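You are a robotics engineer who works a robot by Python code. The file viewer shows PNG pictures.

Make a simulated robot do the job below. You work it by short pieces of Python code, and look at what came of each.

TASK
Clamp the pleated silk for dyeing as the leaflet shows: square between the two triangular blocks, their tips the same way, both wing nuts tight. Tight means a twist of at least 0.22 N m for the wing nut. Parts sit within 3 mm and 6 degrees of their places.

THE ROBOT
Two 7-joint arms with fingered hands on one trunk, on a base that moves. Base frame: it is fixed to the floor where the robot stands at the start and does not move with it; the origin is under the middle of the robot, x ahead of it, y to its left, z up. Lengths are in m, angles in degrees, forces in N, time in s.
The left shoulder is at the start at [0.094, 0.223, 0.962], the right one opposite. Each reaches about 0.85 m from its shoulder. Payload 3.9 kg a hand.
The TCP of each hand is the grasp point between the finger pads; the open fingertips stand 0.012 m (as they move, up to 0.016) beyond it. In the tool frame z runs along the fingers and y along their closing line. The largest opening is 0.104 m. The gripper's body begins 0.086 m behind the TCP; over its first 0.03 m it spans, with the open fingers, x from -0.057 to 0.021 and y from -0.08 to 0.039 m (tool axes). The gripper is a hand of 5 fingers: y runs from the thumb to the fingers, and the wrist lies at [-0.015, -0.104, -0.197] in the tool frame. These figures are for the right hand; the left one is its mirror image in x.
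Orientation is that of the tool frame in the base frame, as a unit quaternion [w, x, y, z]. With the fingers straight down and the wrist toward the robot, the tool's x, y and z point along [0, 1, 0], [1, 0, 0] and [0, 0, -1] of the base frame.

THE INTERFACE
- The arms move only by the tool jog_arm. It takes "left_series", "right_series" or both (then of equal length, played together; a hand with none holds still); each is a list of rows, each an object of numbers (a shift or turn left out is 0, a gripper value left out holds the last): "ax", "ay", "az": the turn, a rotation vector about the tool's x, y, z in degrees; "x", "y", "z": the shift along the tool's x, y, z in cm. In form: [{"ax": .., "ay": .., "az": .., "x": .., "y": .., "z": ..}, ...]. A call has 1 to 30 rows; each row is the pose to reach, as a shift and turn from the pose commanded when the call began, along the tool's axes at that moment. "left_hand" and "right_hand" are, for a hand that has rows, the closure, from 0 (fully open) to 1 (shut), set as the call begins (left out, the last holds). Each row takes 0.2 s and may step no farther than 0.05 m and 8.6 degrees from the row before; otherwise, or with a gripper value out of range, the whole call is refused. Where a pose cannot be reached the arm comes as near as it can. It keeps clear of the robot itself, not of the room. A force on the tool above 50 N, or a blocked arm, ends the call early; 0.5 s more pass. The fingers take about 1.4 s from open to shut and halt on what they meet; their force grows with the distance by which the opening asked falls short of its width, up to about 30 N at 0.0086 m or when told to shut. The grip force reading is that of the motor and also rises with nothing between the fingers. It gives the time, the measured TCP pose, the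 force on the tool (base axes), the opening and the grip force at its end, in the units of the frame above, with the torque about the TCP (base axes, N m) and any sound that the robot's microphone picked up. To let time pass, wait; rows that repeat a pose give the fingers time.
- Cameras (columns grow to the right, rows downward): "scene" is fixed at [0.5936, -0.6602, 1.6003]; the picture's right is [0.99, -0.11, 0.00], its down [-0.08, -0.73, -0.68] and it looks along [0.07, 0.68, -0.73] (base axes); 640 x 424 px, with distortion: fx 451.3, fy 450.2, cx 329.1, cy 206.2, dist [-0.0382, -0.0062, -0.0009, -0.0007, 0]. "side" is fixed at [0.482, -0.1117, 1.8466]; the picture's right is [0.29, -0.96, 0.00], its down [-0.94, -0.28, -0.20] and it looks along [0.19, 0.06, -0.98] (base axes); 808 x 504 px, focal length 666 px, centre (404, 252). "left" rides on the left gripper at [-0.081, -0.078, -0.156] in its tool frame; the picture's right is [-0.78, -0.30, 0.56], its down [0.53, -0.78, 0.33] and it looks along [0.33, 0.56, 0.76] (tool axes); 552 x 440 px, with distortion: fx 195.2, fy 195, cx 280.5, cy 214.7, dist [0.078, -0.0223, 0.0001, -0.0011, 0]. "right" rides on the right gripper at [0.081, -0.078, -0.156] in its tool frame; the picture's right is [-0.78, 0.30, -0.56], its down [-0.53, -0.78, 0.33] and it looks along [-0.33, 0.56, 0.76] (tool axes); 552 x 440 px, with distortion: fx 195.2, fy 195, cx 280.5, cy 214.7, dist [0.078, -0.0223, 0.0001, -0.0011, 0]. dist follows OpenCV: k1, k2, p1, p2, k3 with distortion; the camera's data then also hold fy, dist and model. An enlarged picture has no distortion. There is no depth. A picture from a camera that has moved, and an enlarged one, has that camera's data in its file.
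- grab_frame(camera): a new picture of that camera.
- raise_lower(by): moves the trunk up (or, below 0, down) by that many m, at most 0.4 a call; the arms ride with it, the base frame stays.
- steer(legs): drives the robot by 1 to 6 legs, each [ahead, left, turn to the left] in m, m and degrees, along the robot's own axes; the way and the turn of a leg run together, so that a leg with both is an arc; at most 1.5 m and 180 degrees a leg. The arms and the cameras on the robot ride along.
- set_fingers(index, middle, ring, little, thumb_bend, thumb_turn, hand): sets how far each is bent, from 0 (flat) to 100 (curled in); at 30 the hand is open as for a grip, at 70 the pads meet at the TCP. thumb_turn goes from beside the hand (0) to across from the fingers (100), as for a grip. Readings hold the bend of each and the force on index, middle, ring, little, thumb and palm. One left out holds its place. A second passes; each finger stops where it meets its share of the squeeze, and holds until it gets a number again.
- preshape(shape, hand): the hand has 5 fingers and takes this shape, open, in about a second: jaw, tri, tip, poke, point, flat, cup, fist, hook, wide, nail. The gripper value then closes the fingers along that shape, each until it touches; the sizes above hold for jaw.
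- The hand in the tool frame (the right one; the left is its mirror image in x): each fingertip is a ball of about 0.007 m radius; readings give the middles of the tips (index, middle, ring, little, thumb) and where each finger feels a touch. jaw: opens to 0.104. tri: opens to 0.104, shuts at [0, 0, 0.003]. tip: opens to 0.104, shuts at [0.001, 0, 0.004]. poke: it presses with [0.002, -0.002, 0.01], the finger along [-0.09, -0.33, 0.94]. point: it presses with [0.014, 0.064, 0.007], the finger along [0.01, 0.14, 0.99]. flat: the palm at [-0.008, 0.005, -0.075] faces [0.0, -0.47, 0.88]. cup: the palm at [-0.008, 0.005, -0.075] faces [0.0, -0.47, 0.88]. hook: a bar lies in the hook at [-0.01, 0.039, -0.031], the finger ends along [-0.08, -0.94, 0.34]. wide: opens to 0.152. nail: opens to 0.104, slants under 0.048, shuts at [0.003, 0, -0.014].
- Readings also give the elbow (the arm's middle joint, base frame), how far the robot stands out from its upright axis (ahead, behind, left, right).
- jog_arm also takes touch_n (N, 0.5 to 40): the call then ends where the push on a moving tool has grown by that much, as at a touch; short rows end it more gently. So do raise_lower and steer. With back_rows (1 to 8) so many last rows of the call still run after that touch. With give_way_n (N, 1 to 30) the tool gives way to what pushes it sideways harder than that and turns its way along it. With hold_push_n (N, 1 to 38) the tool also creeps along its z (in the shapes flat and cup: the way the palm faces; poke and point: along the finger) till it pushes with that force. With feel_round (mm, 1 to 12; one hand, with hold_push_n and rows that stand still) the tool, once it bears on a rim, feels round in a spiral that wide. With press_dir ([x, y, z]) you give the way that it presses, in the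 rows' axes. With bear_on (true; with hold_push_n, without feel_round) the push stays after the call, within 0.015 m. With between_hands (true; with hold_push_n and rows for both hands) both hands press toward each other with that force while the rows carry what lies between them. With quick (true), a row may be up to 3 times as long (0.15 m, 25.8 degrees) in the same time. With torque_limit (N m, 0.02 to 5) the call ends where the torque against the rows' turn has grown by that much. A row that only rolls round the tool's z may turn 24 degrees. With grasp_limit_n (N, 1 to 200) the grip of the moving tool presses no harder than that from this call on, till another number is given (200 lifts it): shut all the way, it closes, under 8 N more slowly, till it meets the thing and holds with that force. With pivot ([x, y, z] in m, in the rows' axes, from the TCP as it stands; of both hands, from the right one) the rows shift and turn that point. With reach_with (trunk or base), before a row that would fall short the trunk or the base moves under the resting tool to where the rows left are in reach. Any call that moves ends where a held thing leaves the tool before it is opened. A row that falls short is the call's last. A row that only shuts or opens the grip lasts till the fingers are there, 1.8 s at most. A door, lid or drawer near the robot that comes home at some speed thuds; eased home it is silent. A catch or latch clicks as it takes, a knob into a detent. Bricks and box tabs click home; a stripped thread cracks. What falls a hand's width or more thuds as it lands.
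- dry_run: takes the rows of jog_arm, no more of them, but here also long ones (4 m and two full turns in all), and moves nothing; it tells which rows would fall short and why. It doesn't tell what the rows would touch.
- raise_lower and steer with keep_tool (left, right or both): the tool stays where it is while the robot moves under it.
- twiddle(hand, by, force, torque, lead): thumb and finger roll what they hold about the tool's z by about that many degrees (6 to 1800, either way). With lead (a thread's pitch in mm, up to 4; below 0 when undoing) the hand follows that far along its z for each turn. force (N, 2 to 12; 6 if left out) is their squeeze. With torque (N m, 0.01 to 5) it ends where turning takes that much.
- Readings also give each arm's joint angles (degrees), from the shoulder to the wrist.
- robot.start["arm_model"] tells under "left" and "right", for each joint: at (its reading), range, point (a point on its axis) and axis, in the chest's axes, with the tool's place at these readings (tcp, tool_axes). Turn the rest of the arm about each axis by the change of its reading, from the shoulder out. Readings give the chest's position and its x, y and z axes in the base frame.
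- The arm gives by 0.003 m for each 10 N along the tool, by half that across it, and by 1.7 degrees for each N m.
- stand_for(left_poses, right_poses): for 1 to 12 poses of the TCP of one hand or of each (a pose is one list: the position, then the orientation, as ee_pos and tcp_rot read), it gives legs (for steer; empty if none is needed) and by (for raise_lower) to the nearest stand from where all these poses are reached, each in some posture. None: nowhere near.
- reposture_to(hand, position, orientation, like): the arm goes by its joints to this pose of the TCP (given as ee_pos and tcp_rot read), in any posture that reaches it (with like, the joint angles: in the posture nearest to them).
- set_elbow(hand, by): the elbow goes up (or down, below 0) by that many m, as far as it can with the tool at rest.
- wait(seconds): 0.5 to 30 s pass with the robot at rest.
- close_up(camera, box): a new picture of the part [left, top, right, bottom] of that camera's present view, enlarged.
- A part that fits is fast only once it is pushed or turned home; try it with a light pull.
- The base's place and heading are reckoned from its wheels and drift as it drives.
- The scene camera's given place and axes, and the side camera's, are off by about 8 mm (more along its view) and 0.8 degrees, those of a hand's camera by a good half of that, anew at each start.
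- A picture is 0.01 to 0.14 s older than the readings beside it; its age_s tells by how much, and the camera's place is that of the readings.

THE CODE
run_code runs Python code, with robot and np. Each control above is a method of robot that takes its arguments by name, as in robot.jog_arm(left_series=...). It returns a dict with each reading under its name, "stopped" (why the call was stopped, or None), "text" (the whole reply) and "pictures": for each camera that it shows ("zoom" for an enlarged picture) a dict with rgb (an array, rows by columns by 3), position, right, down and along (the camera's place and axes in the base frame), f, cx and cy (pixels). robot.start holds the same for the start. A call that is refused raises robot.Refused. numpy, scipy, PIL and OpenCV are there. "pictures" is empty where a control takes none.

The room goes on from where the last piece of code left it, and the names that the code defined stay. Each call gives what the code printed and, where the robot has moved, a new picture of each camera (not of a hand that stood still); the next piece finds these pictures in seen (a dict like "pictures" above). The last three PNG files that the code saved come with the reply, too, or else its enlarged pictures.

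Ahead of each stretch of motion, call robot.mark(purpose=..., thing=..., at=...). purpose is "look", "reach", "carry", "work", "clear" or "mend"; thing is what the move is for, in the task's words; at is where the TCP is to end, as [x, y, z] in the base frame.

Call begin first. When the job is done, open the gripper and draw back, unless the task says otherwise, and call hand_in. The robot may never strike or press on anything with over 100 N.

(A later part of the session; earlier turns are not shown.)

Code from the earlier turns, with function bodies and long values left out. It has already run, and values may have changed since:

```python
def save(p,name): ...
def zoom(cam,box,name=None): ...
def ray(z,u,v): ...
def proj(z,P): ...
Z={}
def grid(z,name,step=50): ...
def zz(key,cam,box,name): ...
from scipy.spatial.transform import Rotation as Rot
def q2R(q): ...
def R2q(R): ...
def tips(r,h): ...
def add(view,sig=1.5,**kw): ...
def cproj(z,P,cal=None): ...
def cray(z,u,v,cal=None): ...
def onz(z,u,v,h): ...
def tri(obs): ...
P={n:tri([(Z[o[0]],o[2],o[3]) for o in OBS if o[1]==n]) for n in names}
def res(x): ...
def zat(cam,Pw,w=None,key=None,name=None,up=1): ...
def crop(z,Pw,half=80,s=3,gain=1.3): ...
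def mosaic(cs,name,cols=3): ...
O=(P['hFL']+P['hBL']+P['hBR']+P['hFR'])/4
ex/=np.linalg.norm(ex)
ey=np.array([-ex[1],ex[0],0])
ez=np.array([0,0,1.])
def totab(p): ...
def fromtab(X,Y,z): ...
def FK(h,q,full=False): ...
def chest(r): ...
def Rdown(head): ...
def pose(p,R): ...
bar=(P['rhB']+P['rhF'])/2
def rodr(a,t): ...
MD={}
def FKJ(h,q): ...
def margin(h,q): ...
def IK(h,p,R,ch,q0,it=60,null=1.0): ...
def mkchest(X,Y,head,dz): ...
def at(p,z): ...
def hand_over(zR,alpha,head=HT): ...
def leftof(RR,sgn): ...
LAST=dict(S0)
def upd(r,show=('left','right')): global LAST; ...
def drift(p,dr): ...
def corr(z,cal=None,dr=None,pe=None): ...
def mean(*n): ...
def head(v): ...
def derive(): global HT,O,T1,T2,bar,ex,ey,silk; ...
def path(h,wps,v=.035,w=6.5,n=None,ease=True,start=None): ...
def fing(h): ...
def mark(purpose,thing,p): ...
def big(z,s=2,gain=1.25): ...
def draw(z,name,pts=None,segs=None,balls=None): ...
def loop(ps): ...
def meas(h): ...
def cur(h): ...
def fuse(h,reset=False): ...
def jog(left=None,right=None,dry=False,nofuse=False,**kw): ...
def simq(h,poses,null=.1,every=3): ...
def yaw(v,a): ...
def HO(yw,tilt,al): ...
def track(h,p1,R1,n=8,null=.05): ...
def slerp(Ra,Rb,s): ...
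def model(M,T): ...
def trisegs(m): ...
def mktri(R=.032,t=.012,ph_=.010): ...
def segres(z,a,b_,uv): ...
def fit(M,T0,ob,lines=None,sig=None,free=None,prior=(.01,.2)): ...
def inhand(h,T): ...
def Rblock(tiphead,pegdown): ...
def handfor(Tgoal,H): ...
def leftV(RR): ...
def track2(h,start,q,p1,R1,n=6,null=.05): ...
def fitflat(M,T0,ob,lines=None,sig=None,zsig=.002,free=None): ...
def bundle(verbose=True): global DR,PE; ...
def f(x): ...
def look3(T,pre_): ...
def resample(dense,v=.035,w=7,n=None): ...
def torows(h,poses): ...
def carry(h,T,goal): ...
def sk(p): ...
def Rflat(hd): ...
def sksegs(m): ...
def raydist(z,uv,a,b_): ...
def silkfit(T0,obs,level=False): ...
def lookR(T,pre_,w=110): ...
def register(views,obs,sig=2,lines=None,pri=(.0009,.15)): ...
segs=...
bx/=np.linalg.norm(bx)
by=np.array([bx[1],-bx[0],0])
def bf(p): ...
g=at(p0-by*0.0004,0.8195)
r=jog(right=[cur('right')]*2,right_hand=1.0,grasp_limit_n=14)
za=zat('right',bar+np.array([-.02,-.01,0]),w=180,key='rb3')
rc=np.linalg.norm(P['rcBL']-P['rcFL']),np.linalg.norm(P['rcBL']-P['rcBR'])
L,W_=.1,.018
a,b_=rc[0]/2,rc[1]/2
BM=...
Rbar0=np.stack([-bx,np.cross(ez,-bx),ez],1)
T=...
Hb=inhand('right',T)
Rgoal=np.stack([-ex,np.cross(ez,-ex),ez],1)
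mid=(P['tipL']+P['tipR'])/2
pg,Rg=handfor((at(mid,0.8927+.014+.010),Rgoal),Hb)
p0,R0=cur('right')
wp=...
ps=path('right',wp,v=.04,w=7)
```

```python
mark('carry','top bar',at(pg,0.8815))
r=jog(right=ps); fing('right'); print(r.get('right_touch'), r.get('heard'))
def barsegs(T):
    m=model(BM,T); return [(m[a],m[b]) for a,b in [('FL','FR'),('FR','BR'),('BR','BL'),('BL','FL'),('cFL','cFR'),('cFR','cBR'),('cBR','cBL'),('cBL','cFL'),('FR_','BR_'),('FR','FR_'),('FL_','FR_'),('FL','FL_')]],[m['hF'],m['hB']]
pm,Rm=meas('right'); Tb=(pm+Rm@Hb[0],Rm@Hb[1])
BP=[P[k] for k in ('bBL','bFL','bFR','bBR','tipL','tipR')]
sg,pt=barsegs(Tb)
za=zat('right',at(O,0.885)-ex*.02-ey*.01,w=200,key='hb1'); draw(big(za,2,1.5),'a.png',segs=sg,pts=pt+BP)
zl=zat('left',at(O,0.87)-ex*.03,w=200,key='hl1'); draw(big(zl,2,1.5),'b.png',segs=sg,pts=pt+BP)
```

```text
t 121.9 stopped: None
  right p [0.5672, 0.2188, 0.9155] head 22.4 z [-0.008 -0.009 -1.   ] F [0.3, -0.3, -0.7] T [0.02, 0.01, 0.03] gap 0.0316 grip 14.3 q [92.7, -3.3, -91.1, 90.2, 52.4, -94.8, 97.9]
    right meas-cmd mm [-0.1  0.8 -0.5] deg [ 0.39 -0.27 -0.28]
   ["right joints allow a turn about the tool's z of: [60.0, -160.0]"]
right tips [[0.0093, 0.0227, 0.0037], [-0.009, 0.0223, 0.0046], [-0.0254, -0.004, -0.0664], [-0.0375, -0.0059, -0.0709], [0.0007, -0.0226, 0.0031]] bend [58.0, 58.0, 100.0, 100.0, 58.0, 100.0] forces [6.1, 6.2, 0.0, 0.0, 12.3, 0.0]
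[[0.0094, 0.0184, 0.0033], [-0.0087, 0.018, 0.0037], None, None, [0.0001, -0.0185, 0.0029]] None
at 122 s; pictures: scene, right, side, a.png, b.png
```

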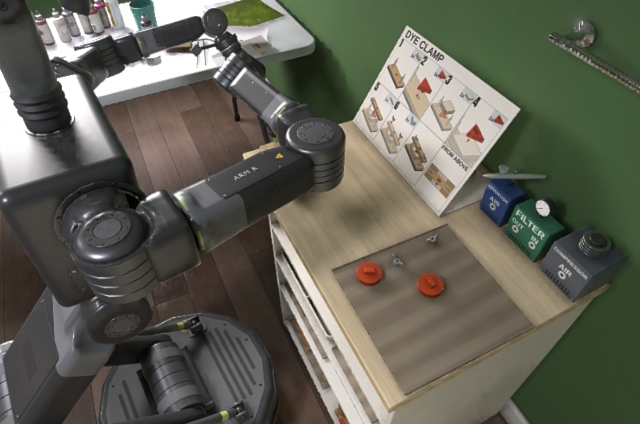

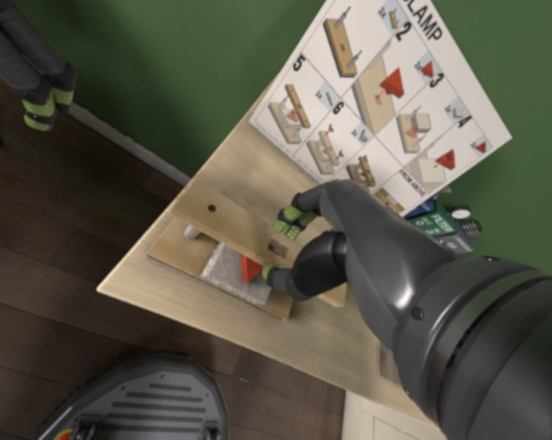

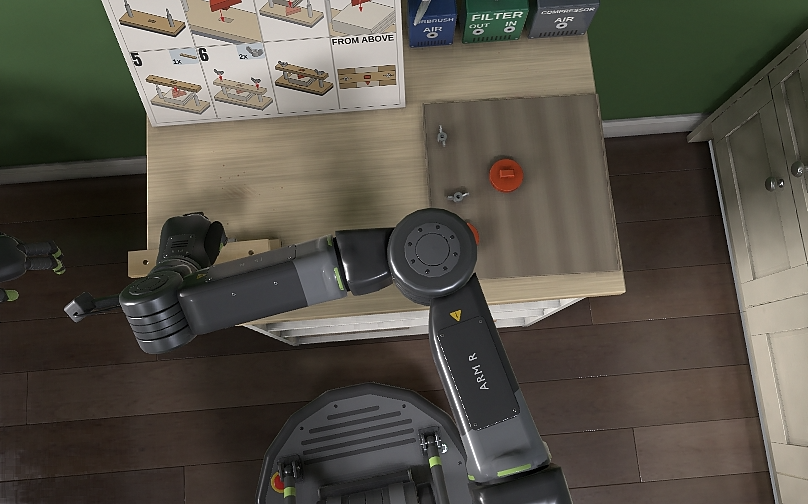

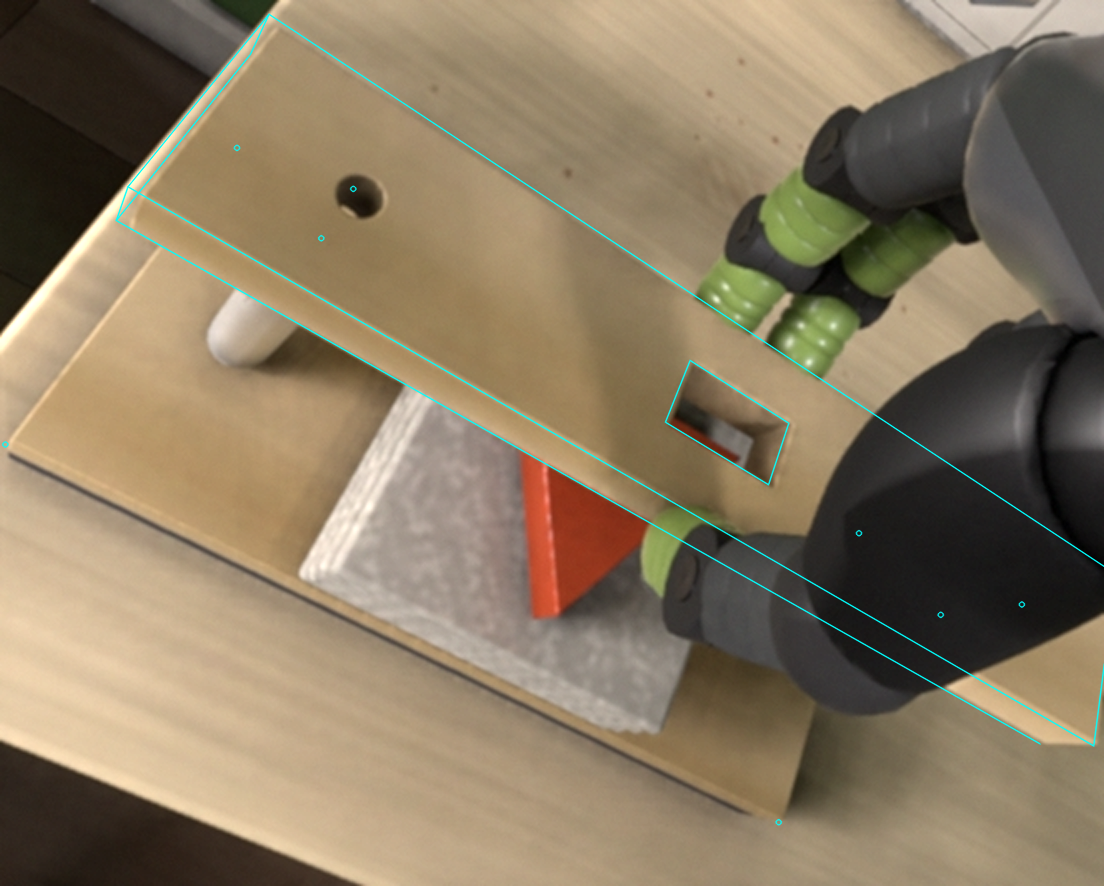

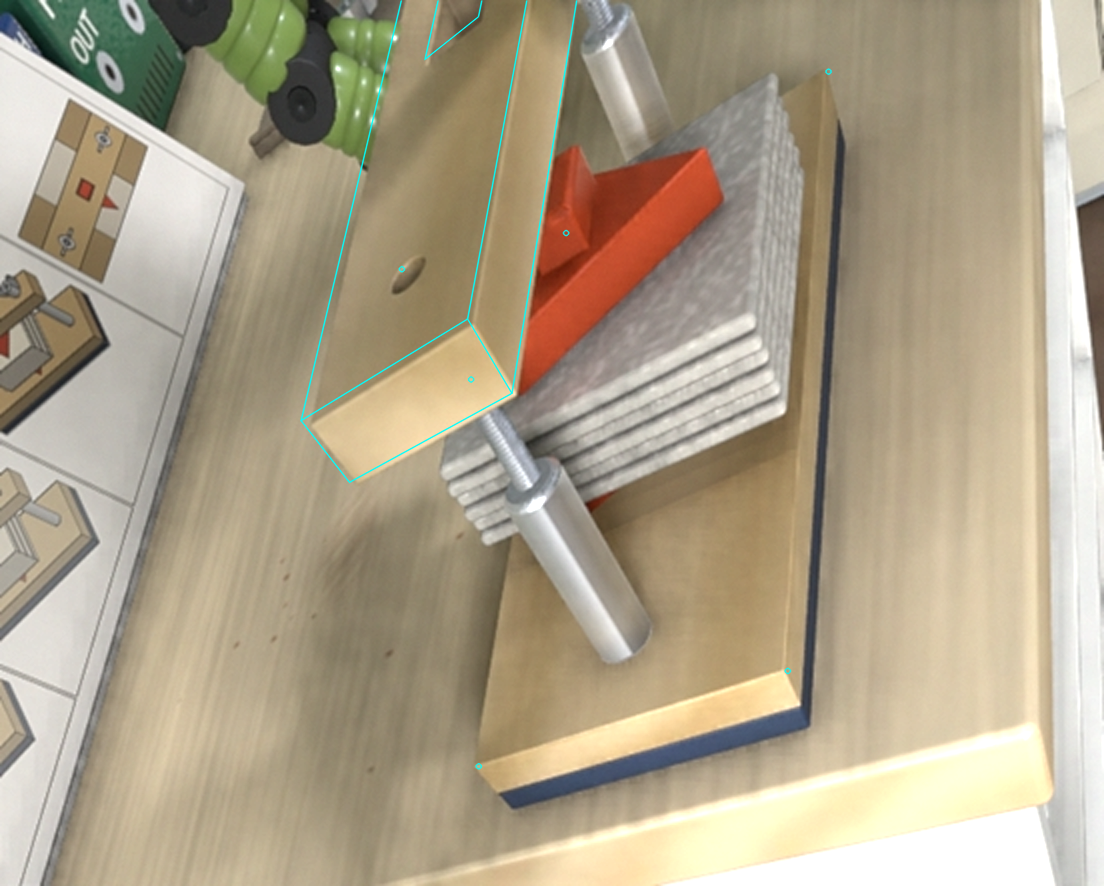

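```python
m=model(BM,Tb)
zat('side',at(O,0.90),w=180,key='hd1'); zat('scene',at(O,0.89),w=106,key='hs1')
Z['hd1b']=big(Z['hd1'],2,1.3); Z['hs1b']=big(Z['hs1'],2,1.3)
draw(Z['hd1b'],'a.png',pts=[m[k] for k in ('FL','FR','BL','BR','hF','hB')]+BP)
draw(Z['hs1b'],'b.png',pts=[m[k] for k in ('FL','FR','BL','BR','hF','hB')]+BP)
cs=[]
for i,p in enumerate([(m['hF']+m['FL']+m['FR'])/3,m['cFL']*.5+m['cBR']*.5,m['BR']*.5+P['bFR']*.5,P['bFL']*.6+at(P['tipL'],.82)*.4]):
    z=zat('right',p,w=92,key='hr%d'%i); z['rgb']=np.clip(z['rgb']*1.5,0,255).astype(np.uint8); cs.append(z)
mosaic(cs,'c.png',2)
```

```text
at 122 s; pictures: a.png, b.png, c.png
```

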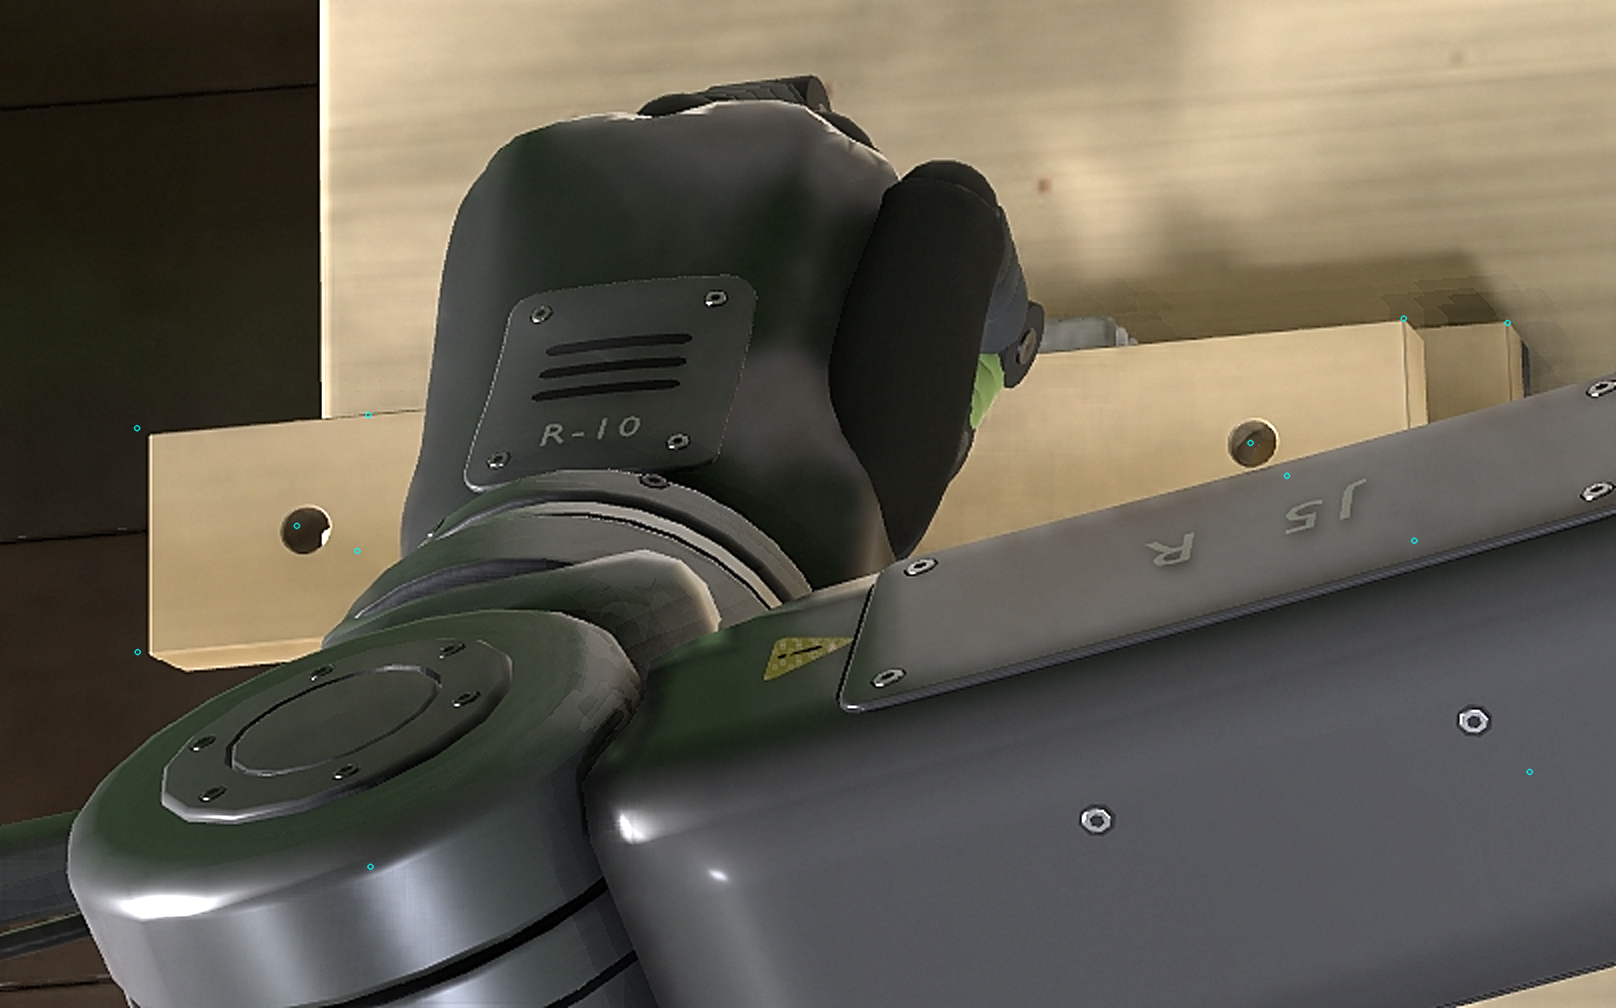

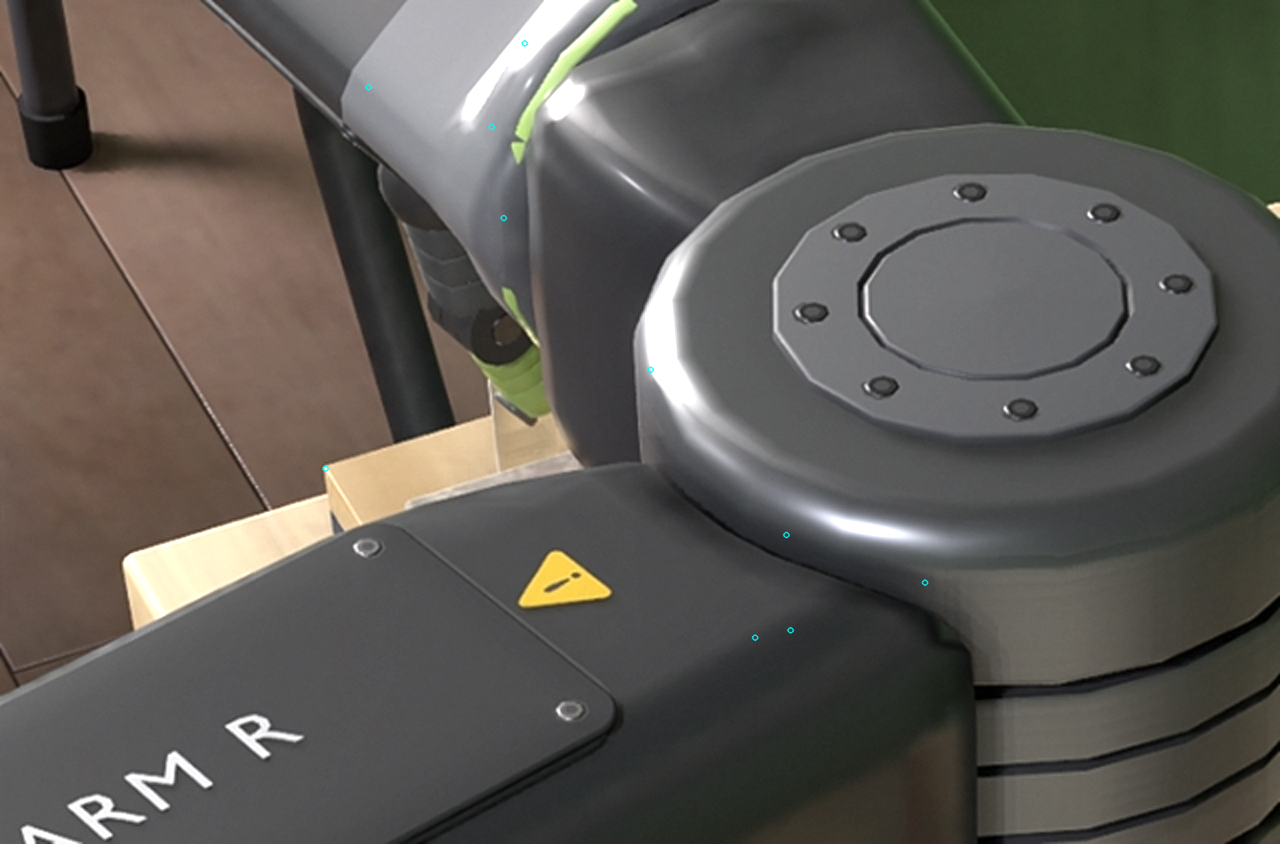

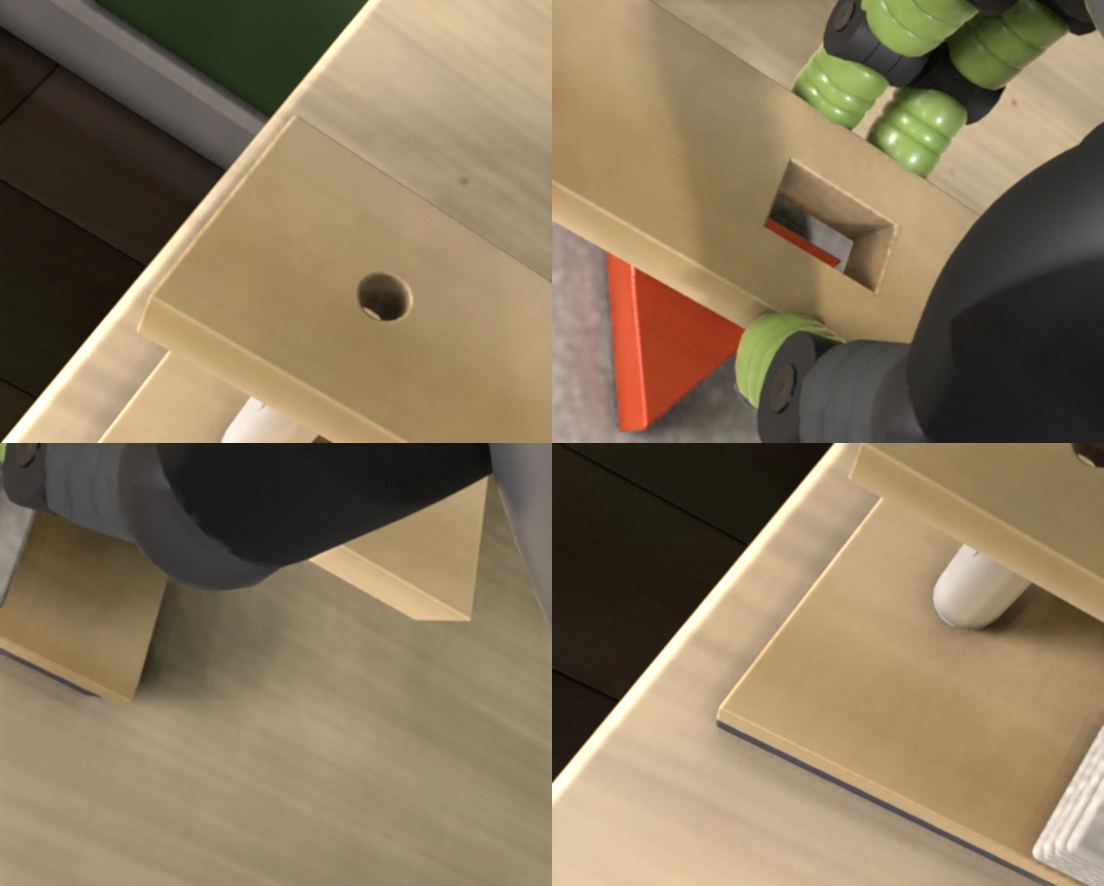

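```python
for k in BM:
    if k[0] in 'FB': BM[k][0]=np.sign(BM[k][0])*.0998; BM[k][1]=np.sign(BM[k][1])*.0179
Z['hl1b']=big(Z['hl1'],2); Z['hb1b']=big(Z['hb1'],2)
register(['hr0','hr1','hr2','hr3','hb1b'],[('hr2','bFR',(133,257)),('hr3','bFL',(167,266))],sig=2)
register(['hl1b'],[('hl1b','bBL',(479,767)),('hl1b','bFL',(787,673)),('hl1b','bFR',(828,71))],sig=1.5)
ob={'hd1b':{'FL':(149,435),'FR':(149,654),'hF':(306,530),'hB':(1252,443),'BL':(1404,321),'FR_':(187,671),'BL_':(1424,337)},
 'hr0':{'FL':(295,117),'FR':(150,296),'hF':(385,297),'FR_':(138,331)},
 'hr1':{'cFL':(239,159),'cFR':(213,226),'cBL':(345,224),'cBR':(325,293)},
 'hr2':{'BR':(471,177),'BR_':(417,176)},
 'hl1b':{'FL':(308,425),'FR':(471,323),'FR_':(515,395),'FL_':(353,484),'hF':(409,275)}}
def rep(T):
    m=model(BM,T)
    for k,t in (('hF_','tipL'),('hB_','tipR')):
        d=m[k]-P[t]; print(k,'X %.2f Y %.2f Z %.2f'%(d@ex*1000,d@ey*1000,d[2]*1000))
    print('normal',(T[1][:,2]@ex*57.3).round(2),(T[1][:,2]@ey*57.3).round(2))
T1=fit(BM,Tb,ob,sig={'hd1b':1.5}); rep(T1)
T2=fit(BM,Tb,ob,sig={'hd1b':1.5},free={'hl1b':.0007}); rep(T2)
T3=fit(BM,Tb,{k:v for k,v in ob.items() if k.startswith('hr')}); rep(T3)
T4=fit(BM,Tb,{k:v for k,v in ob.items() if not k.startswith('hr')}); rep(T4)
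```

```text
reg [-0.61  0.32 -0.09] [-0.07 -0.08  0.07] res [-0.5  0.3  0.1 -0.1]
reg [ 0.03 -0.53 -0.05] [-0.04 -0.02  0.01] res [-0.4  0.1  0.3 -0.7  0.1  0.4]
fit d mm [ 0.02 -1.03 -0.73] deg [-0.3   0.53  0.07] sd [0.08 0.07 0.15] [0.35 0.1  0.05] offs [] rms 1.20 max 3.6
hF_ X 0.14 Y -0.69 Z 7.74
hB_ X 0.57 Y 0.27 Z 9.89
normal -0.8 0.08
fit d mm [ 0.02 -0.98 -0.92] deg [-0.15  0.68  0.07] sd [0.09 0.08 0.18] [0.36 0.13 0.06] offs [-0.6 -0.  -0.6] rms 1.04 max 2.9
hF_ X 0.14 Y -0.72 Z 7.35
hB_ X 0.56 Y 0.25 Z 9.89
normal -0.96 0.23
fit d mm [ 0.52 -1.29 -1.99] deg [ 0.35  0.72 -0.05] sd [0.17 0.12 0.32] [0.98 0.28 0.13] offs [] rms 0.54 max 1.2
hF_ X 0.62 Y -0.34 Z 6.24
hB_ X 1.04 Y 0.33 Z 8.88
normal -0.99 0.73
fit d mm [-0.09 -0.98  0.32] deg [ 0.05  1.07 -0.09] sd [0.15 0.13 0.51] [0.44 0.32 0.11] offs [] rms 0.85 max 1.9
hF_ X 0.20 Y -0.66 Z 8.09
hB_ X 0.60 Y -0.10 Z 11.65
normal -1.34 0.44
at 122 s; pictures: none, as the robot has not moved
```

```python
Tn=(T2[0]+ex*.0001+ey*.0000,T2[1])
tilt=Rot.from_rotvec(ey*np.radians(-0.3)).as_matrix()   # left end a little low
goal=(at(mid,Tn[0][2]-.004),tilt@Rgoal); rep(goal)
pg,Rg=carry('right',Tn,goal); p0,R0=cur('right'); print((pg-p0)*1000,np.degrees(Rot.from_matrix(R0.T@Rg).as_rotvec()))
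dz=Tn[0][2]-.004-.014-0.868
ps=[((p0+pg)/2,slerp(R0,Rg,.5)),(pg,Rg)]+[(pg-[0,0,d],Rg) for d in (.003,.006,.009,.013,.017,.020,.023,.026,dz,dz+.0015)]
print(dz)
r=jog(right=ps,touch_n=4); fing('right'); print(r.get('right_touch'), r.get('heard'))
print('sank',(p0-meas('right')[0])*1000)
Hb=None
zl=zat('left',at(O,0.87)-ex*.03,w=200,key='hl2'); draw(big(zl,2,1.4),'b.png')
zd=zat('side',at(O,0.89),w=180,key='hd2'); draw(big(zd,2,1.3),'a.png',pts=[P['tipL'],P['tipR']])
```

```text
hF_ X -0.15 Y -0.02 Z 4.20
hB_ X 0.29 Y 0.02 Z 5.03
normal -0.3 0.0
[ 0.0923  0.2525 -3.992 ] [-0.2393  0.6544  0.3537]
0.029258918327089933
t 124.4 stopped: stopped in row 10 (right hand): the force on the tool changed by as much as was asked; the commanded pose now lies on the row's line, as far along as the tool got
  right p [0.5654, 0.2192, 0.8898] head 21.9 z [-0.009  0.004 -1.   ] F [0.7, -1.2, -0.7] T [-0.01, -0.01, -0.02] gap 0.0315 grip 14.1 q [90.1, -3.3, -92.8, 90.3, 49.4, -93.5, 99.9]
   ["right joints allow a turn about the tool's z of: [60.0, -170.0]", "stopped in row 10 (right hand): the force on the tool changed by as much as was asked; the commanded pose now lies on the row's line, as far along as the tool got"]
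right tips [[0.0078, 0.023, 0.0041], [-0.0089, 0.0232, 0.0042], [-0.0254, -0.004, -0.0664], [-0.0375, -0.0059, -0.0709], [0.0007, -0.0226, 0.0031]] bend [58.0, 58.0, 100.0, 100.0, 58.0, 100.0] forces [6.3, 6.5, 0.0, 0.0, 12.5, 0.0]
[[0.0092, 0.0178, 0.0041], [-0.009, 0.0175, 0.0038], None, None, [-0.0007, -0.0181, 0.0032]] None
sank [ 1.9097 -1.0085 26.0912]
at 124 s; pictures: scene, right, side, b.png, a.png
```

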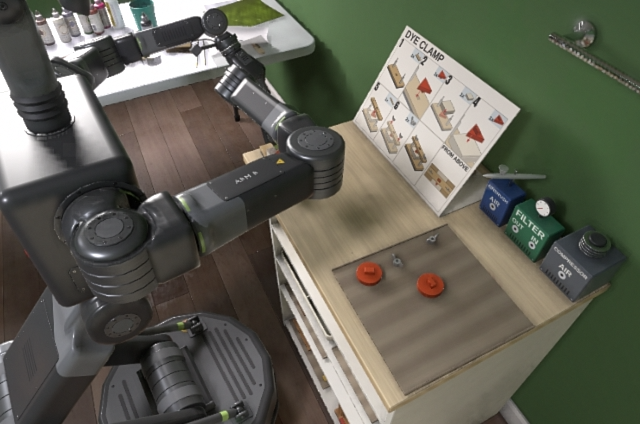

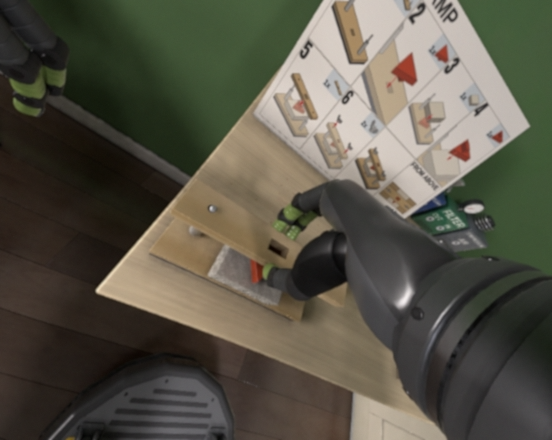

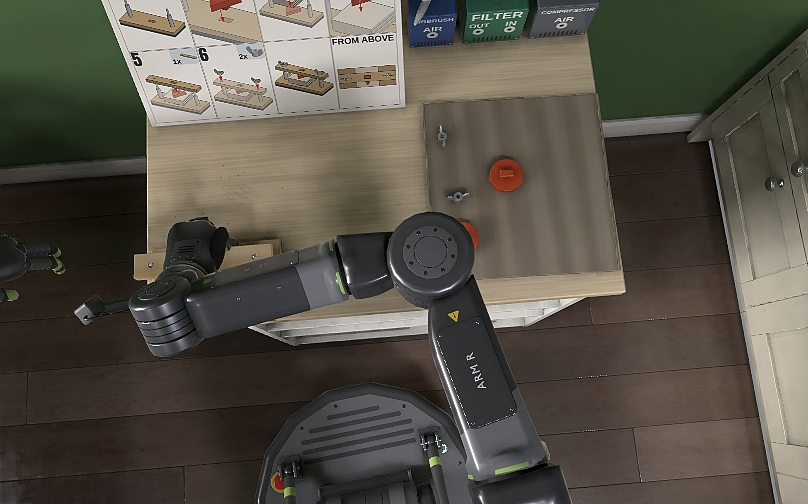

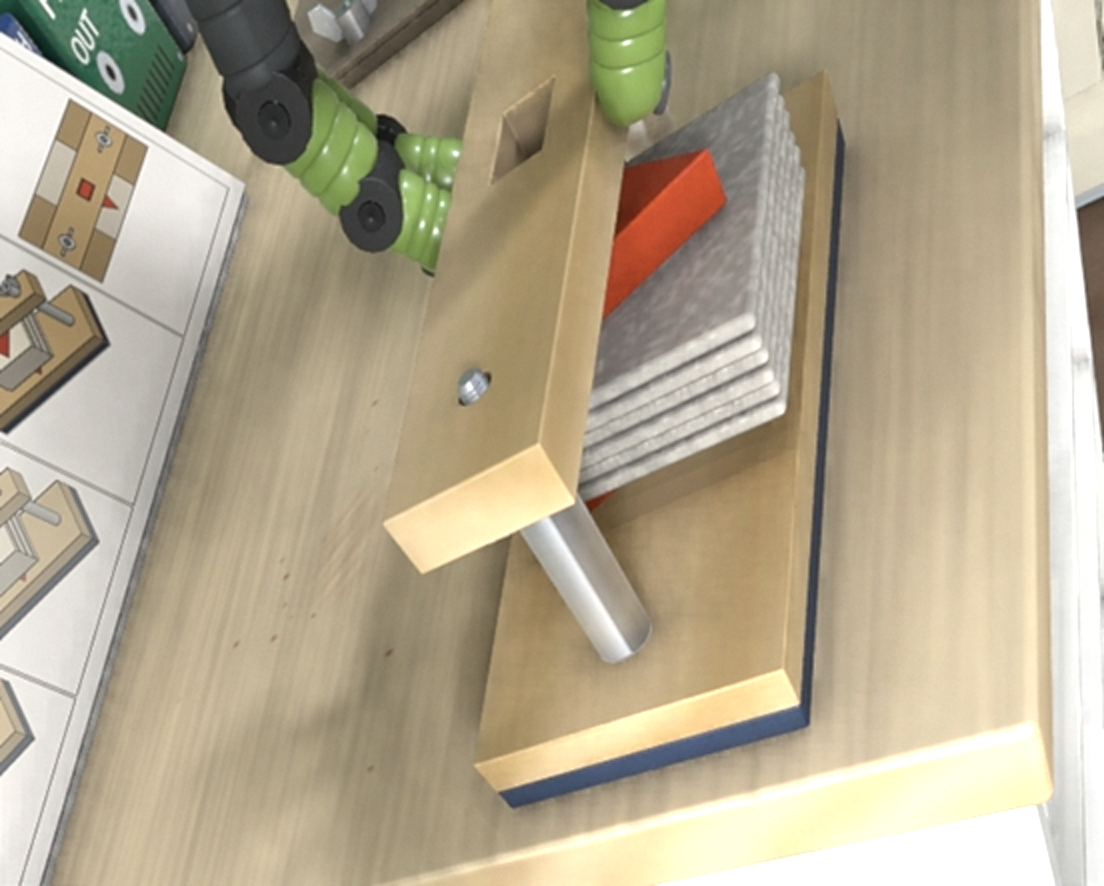

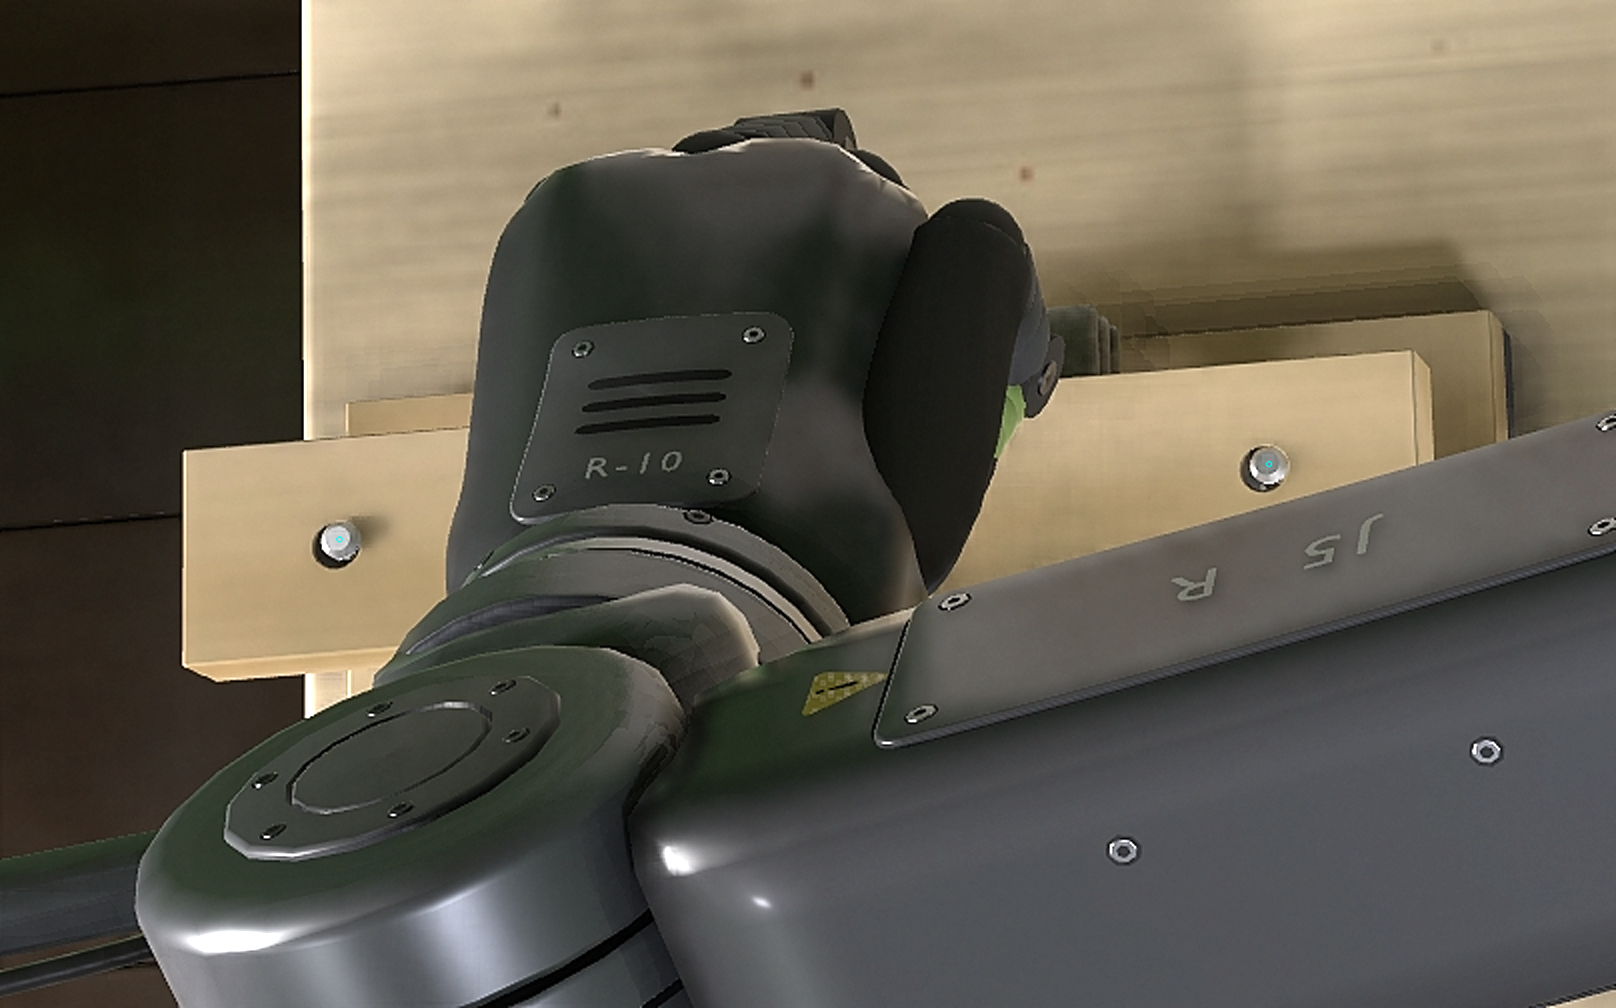

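```python
p0,R0=cur('right')
sh=ex*.0011+ey*.0006
ps=[(p0+sh*.8-[0,0,.0003],R0)]+[(p0+sh-[0,0,d],R0) for d in (.0015,.003,.005,.007,.0085,.010,.0115)]
r=jog(right=ps,touch_n=5); fing('right'); print(r.get('right_touch'), r.get('heard'))
print('sank',(p0-meas('right')[0])*1000)
zl=zat('left',at(O,0.87)-ex*.03,w=200,key='hl3'); draw(big(zl,2,1.4),'b.png')
za=zat('right',at(O,0.875)-ex*.02-ey*.01,w=200,key='hb3'); draw(big(za,2,1.5),'a.png')
```

```text
t 126.3 stopped: None
  right p [0.5665, 0.2178, 0.881] head 21.9 z [-0.004  0.008 -1.   ] F [-0.6, -0.4, 2.6] T [0.04, -0.03, -0.03] gap 0.0315 grip 13.9 q [89.1, -3.1, -93.5, 90.2, 48.3, -92.8, 100.2]
    right meas-cmd mm [ 0.1 -0.6  2.7] deg [-0.35  0.1  -0.07]
   ["right joints allow a turn about the tool's z of: [60.0, -160.0]"]
right tips [[0.0081, 0.0221, 0.0038], [-0.0085, 0.0221, 0.004], [-0.0254, -0.004, -0.0664], [-0.0375, -0.0059, -0.0709], [0.0007, -0.0226, 0.0031]] bend [58.0, 58.0, 100.0, 100.0, 58.0, 100.0] forces [6.1, 6.6, 0.0, 0.0, 13.3, 0.1]
[[0.0091, 0.0174, 0.0039], [-0.0095, 0.0179, 0.0034], None, None, [0.0002, -0.0182, 0.0037]] None
sank [-1.1  1.4  8.8]
at 126 s; pictures: scene, right, side, b.png, a.png
```

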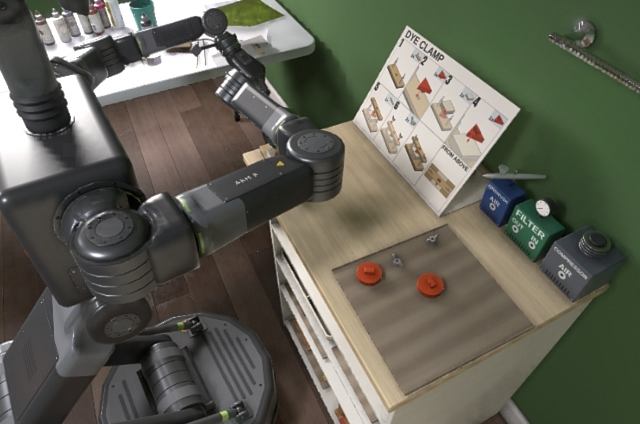

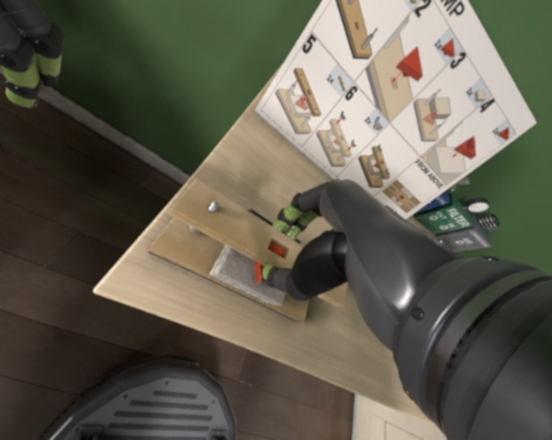

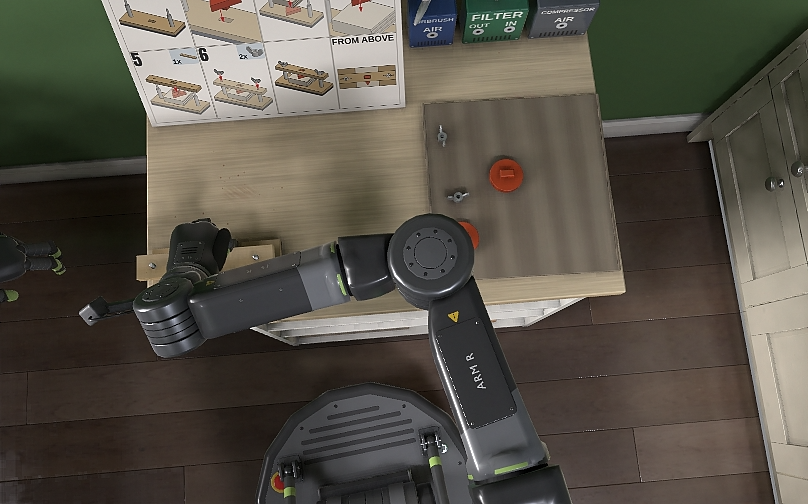

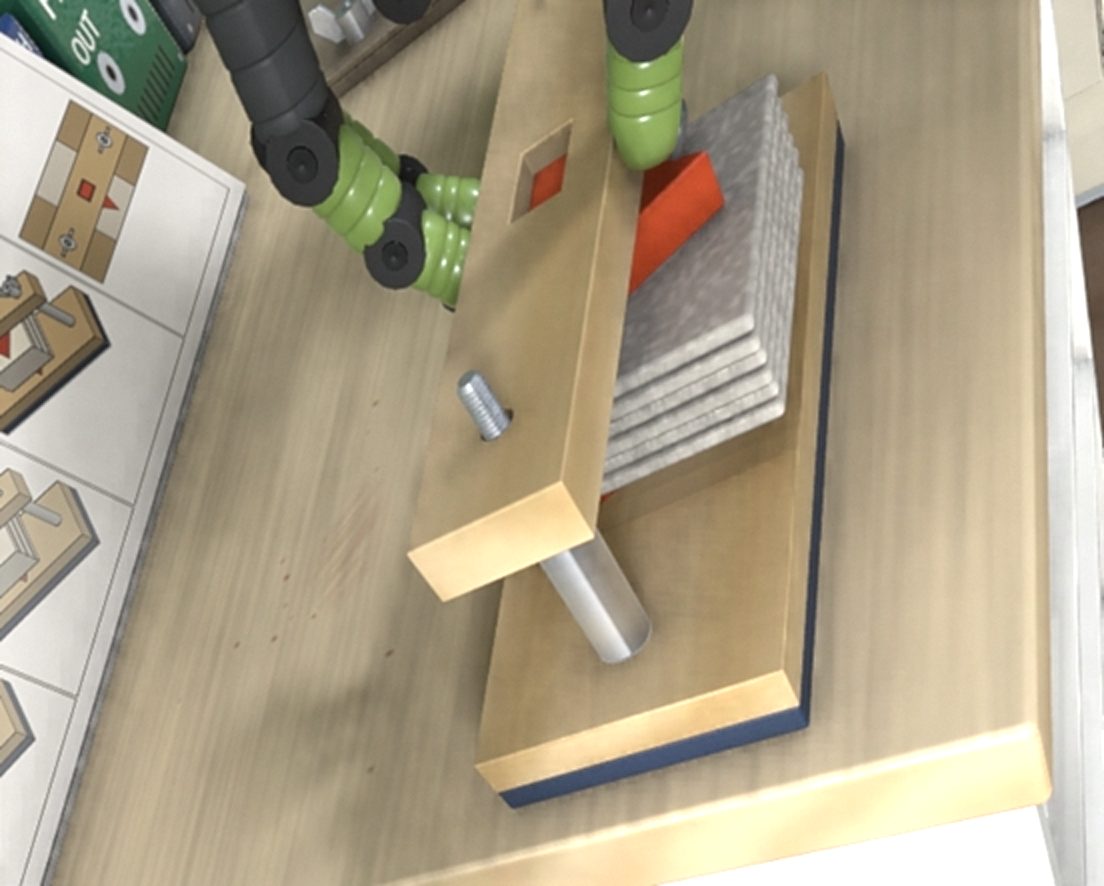

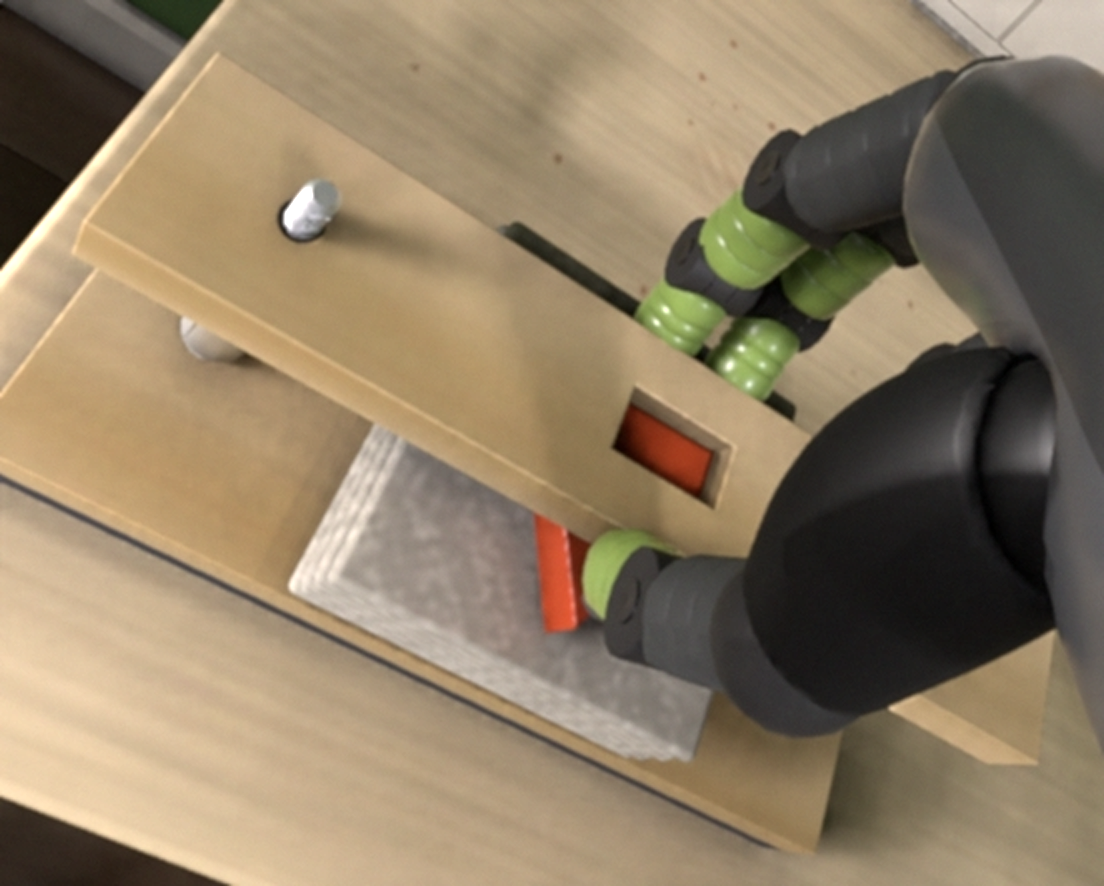

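```python
N1=np.array([0.8808,-0.0569,0.8167]); N2=np.array([0.790,-0.1099,0.8167])
cs=[]
for nm,N in (('1',N1),('2',N2)):
    for cam,w in (('scene',106),('side',134)):
        z=zat(cam,N,w=w,key='n%s%s'%(nm,cam)); c=crop(z,N,half=90,s=4,gain=1.5); Z['c_n%s%s'%(nm,cam)]=c; cs.append(draw(c,None,pts=[N]))
mosaic(cs,'a.png',2)
print(totab(N1),totab(N2))
ch=chest(LAST)
def reach(h,p,heads,q0=None):
    q=np.array(q0 if q0 is not None else LAST[h+'_joint angles'],float); out=[]
    for hd in heads:
        q,e,el=IK(h,p,Rdown(hd),ch,q,it=60,null=.3); print('  ',h,hd,q.round(0),round(e,4),totab(el).round(2))
    return q
print(MD['right'][3].T, MD['left'][3].T)
print('right post'); reach('right',at(P['tipR'],.905),range(20,200,20)); reach('right',at(P['tipR'],.905),range(20,-50,-15))
print('left post, right hand'); reach('right',at(P['tipL'],.905),range(20,200,20))
print('left post, left hand'); reach('left',at(P['tipL'],.905),range(-40,100,20)); reach('left',at(P['tipL'],.905),range(-40,-170,-20))
print('N1 left'); reach('left',at(N1,.82),[-36,-50,-63,-80]); print('N2 left'); reach('left',at(N2,.82),[-36,0,29])
```

```text
[0.3712 0.1904 0.8167] [0.387  0.0865 0.8167]
[[ -66.  -23. -147.    2. -164. -115. -172.]
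 [ 170.  147.  147.  144.  164.  115.  172.]] [[ -66.  -23. -147.    2. -164. -115. -172.]
 [ 170.  147.  147.  144.  164.  115.  172.]]
right post
   right 20 [ 100.    8. -101.  104.   58.  -89.  107.] 0.0 [ 0.38 -0.06  1.16]
   right 40 [ 100.   15. -101.  108.   54.  -76.   89.] 0.0 [ 0.42 -0.07  1.16]
   right 60 [ 97.  21. -98. 109.  56. -64.  66.] 0.0 [ 0.45 -0.07  1.14]
   right 80 [ 95.  24. -95. 106.  67. -54.  38.] 0.0 [ 0.47 -0.07  1.13]
   right 100 [ 92.  25. -92.  99.  86. -50.   3.] 0.0 [ 0.48 -0.07  1.12]
   right 120 [ 88.  22. -86.  90. 101. -58. -29.] 0.0 [ 0.46 -0.07  1.1 ]
   right 140 [ 86.  17. -83.  79. 111. -70. -55.] 0.0 [ 0.43 -0.07  1.09]
   right 160 [ 87.  10. -84.  68. 118. -83. -77.] 0.0 [ 0.39 -0.07  1.09]
   right 180 [ 91.   3. -89.  56. 124. -94. -98.] 0.0 [ 0.35 -0.07  1.11]
   right 20 [ 100.    8. -101.  104.   58.  -89.  107.] 0.0 [ 0.38 -0.06  1.16]
   right 5 [ 106.    2. -107.   99.   68.  -90.  122.] 0.0 [ 0.35 -0.07  1.19]
   right -10 [ 110.   -4. -111.   93.   77.  -93.  133.] 0.0 [ 0.32 -0.08  1.21]
   right -25 [ 111.   -8. -113.   85.   87.  -96.  142.] 0.0 [ 0.29 -0.09  1.21]
   right -40 [ 111.  -12. -116.   77.   96.  -99.  151.] 0.0 [ 0.27 -0.1   1.21]
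left post, right hand
   right 20 [ 95. -18. -96.  71.  56. -89.  98.] 0.0 [ 0.24 -0.1   1.13]
   right 40 [ 94. -11. -95.  78.  54. -78.  83.] 0.0 [ 0.27 -0.08  1.13]
   right 60 [ 93.  -5. -93.  81.  56. -67.  63.] 0.0 [ 0.3  -0.08  1.12]
   right 80 [ 91.  -2. -90.  80.  66. -58.  36.] 0.0 [ 0.32 -0.07  1.11]
   right 100 [ 89.  -1. -87.  74.  82. -54.   4.] 0.0 [ 0.33 -0.07  1.1 ]
   right 120 [ 87.  -4. -83.  63.  97. -60. -29.] 0.0 [ 0.31 -0.08  1.09]
   right 140 [ 87. -11. -81.  47. 109. -72. -59.] 0.0 [ 0.27 -0.09  1.09]
   right 160 [ 90. -23. -81.  17. 116. -89. -90.] 0.0345 [ 0.21 -0.12  1.11]
   right 180 [  90.  -20.  -82.   19.  116.  -98. -104.] 0.132 [ 0.21 -0.12  1.12]
left post, left hand
   left -40 [ 63.  54. -53. 103.  91. -71. -28.] 0.0 [-0.33 -0.29  1.03]
   left -20 [ 64.  58. -57. 111.  78. -65.  -0.] 0.0 [-0.34 -0.3   1.04]
   left 0 [ 66.  58. -61. 118.  62. -68.  29.] 0.0 [-0.34 -0.3   1.05]
   left 20 [ 70.  55. -67. 122.  50. -78.  55.] 0.0 [-0.33 -0.29  1.05]
   left 40 [ 80.  51. -78. 122.  46. -90.  80.] 0.0 [-0.32 -0.26  1.08]
   left 60 [ 95.  45. -96. 119.  52. -96. 106.] 0.0 [-0.29 -0.22  1.13]
   left 80 [ 109.   35. -112.  113.   67.  -96.  130.] 0.0 [-0.26 -0.19  1.19]
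   left -40 [ 63.  54. -53. 103.  91. -71. -28.] 0.0 [-0.33 -0.29  1.03]
   left -60 [ 70.  51. -59.  94. 103. -78. -51.] 0.0 [-0.32 -0.27  1.04]
   left -80 [ 78.  46. -69.  84. 113. -86. -72.] 0.0 [-0.3  -0.24  1.07]
   left -100 [ 87.  41. -82.  76. 121. -93. -92.] 0.0 [-0.28 -0.21  1.1 ]
   left -120 [  95.   35.  -97.   70.  127.  -99. -112.] 0.0 [-0.25 -0.18  1.13]
   left -140 [ 101.   29. -108.   67.  129. -104. -131.] 0.0 [-0.22 -0.16  1.16]
   left -160 [ 104.   24. -115.   67.  126. -107. -148.] 0.0 [-0.2  -0.15  1.17]
N1 left
   left -36 [ 79. -23. -72.   6.  82. -47. -34.] 0.069 [ 0.05 -0.14  1.05]
   left -50 [ 79. -23. -72.   6.  92. -52. -52.] 0.0903 [ 0.04 -0.14  1.05]
   left -63 [ 80. -23. -71.   6.  97. -58. -66.] 0.1048 [ 0.03 -0.14  1.05]
   left -80 [ 80. -23. -71.   6. 100. -67. -81.] 0.1248 [ 0.03 -0.13  1.05]
N2 left
   left -36 [ 75. -22. -79.  41.  67. -51.  -4.] 0.0 [ 0.05 -0.15  1.04]
   left 0 [ 77. -23. -88.  47.  44. -61.  52.] 0.0173 [ 0.06 -0.15  1.04]
   left 29 [ 77. -23. -90.  39.  37. -76.  79.] 0.1361 [ 0.06 -0.15  1.04]
at 126 s; pictures: a.png
```

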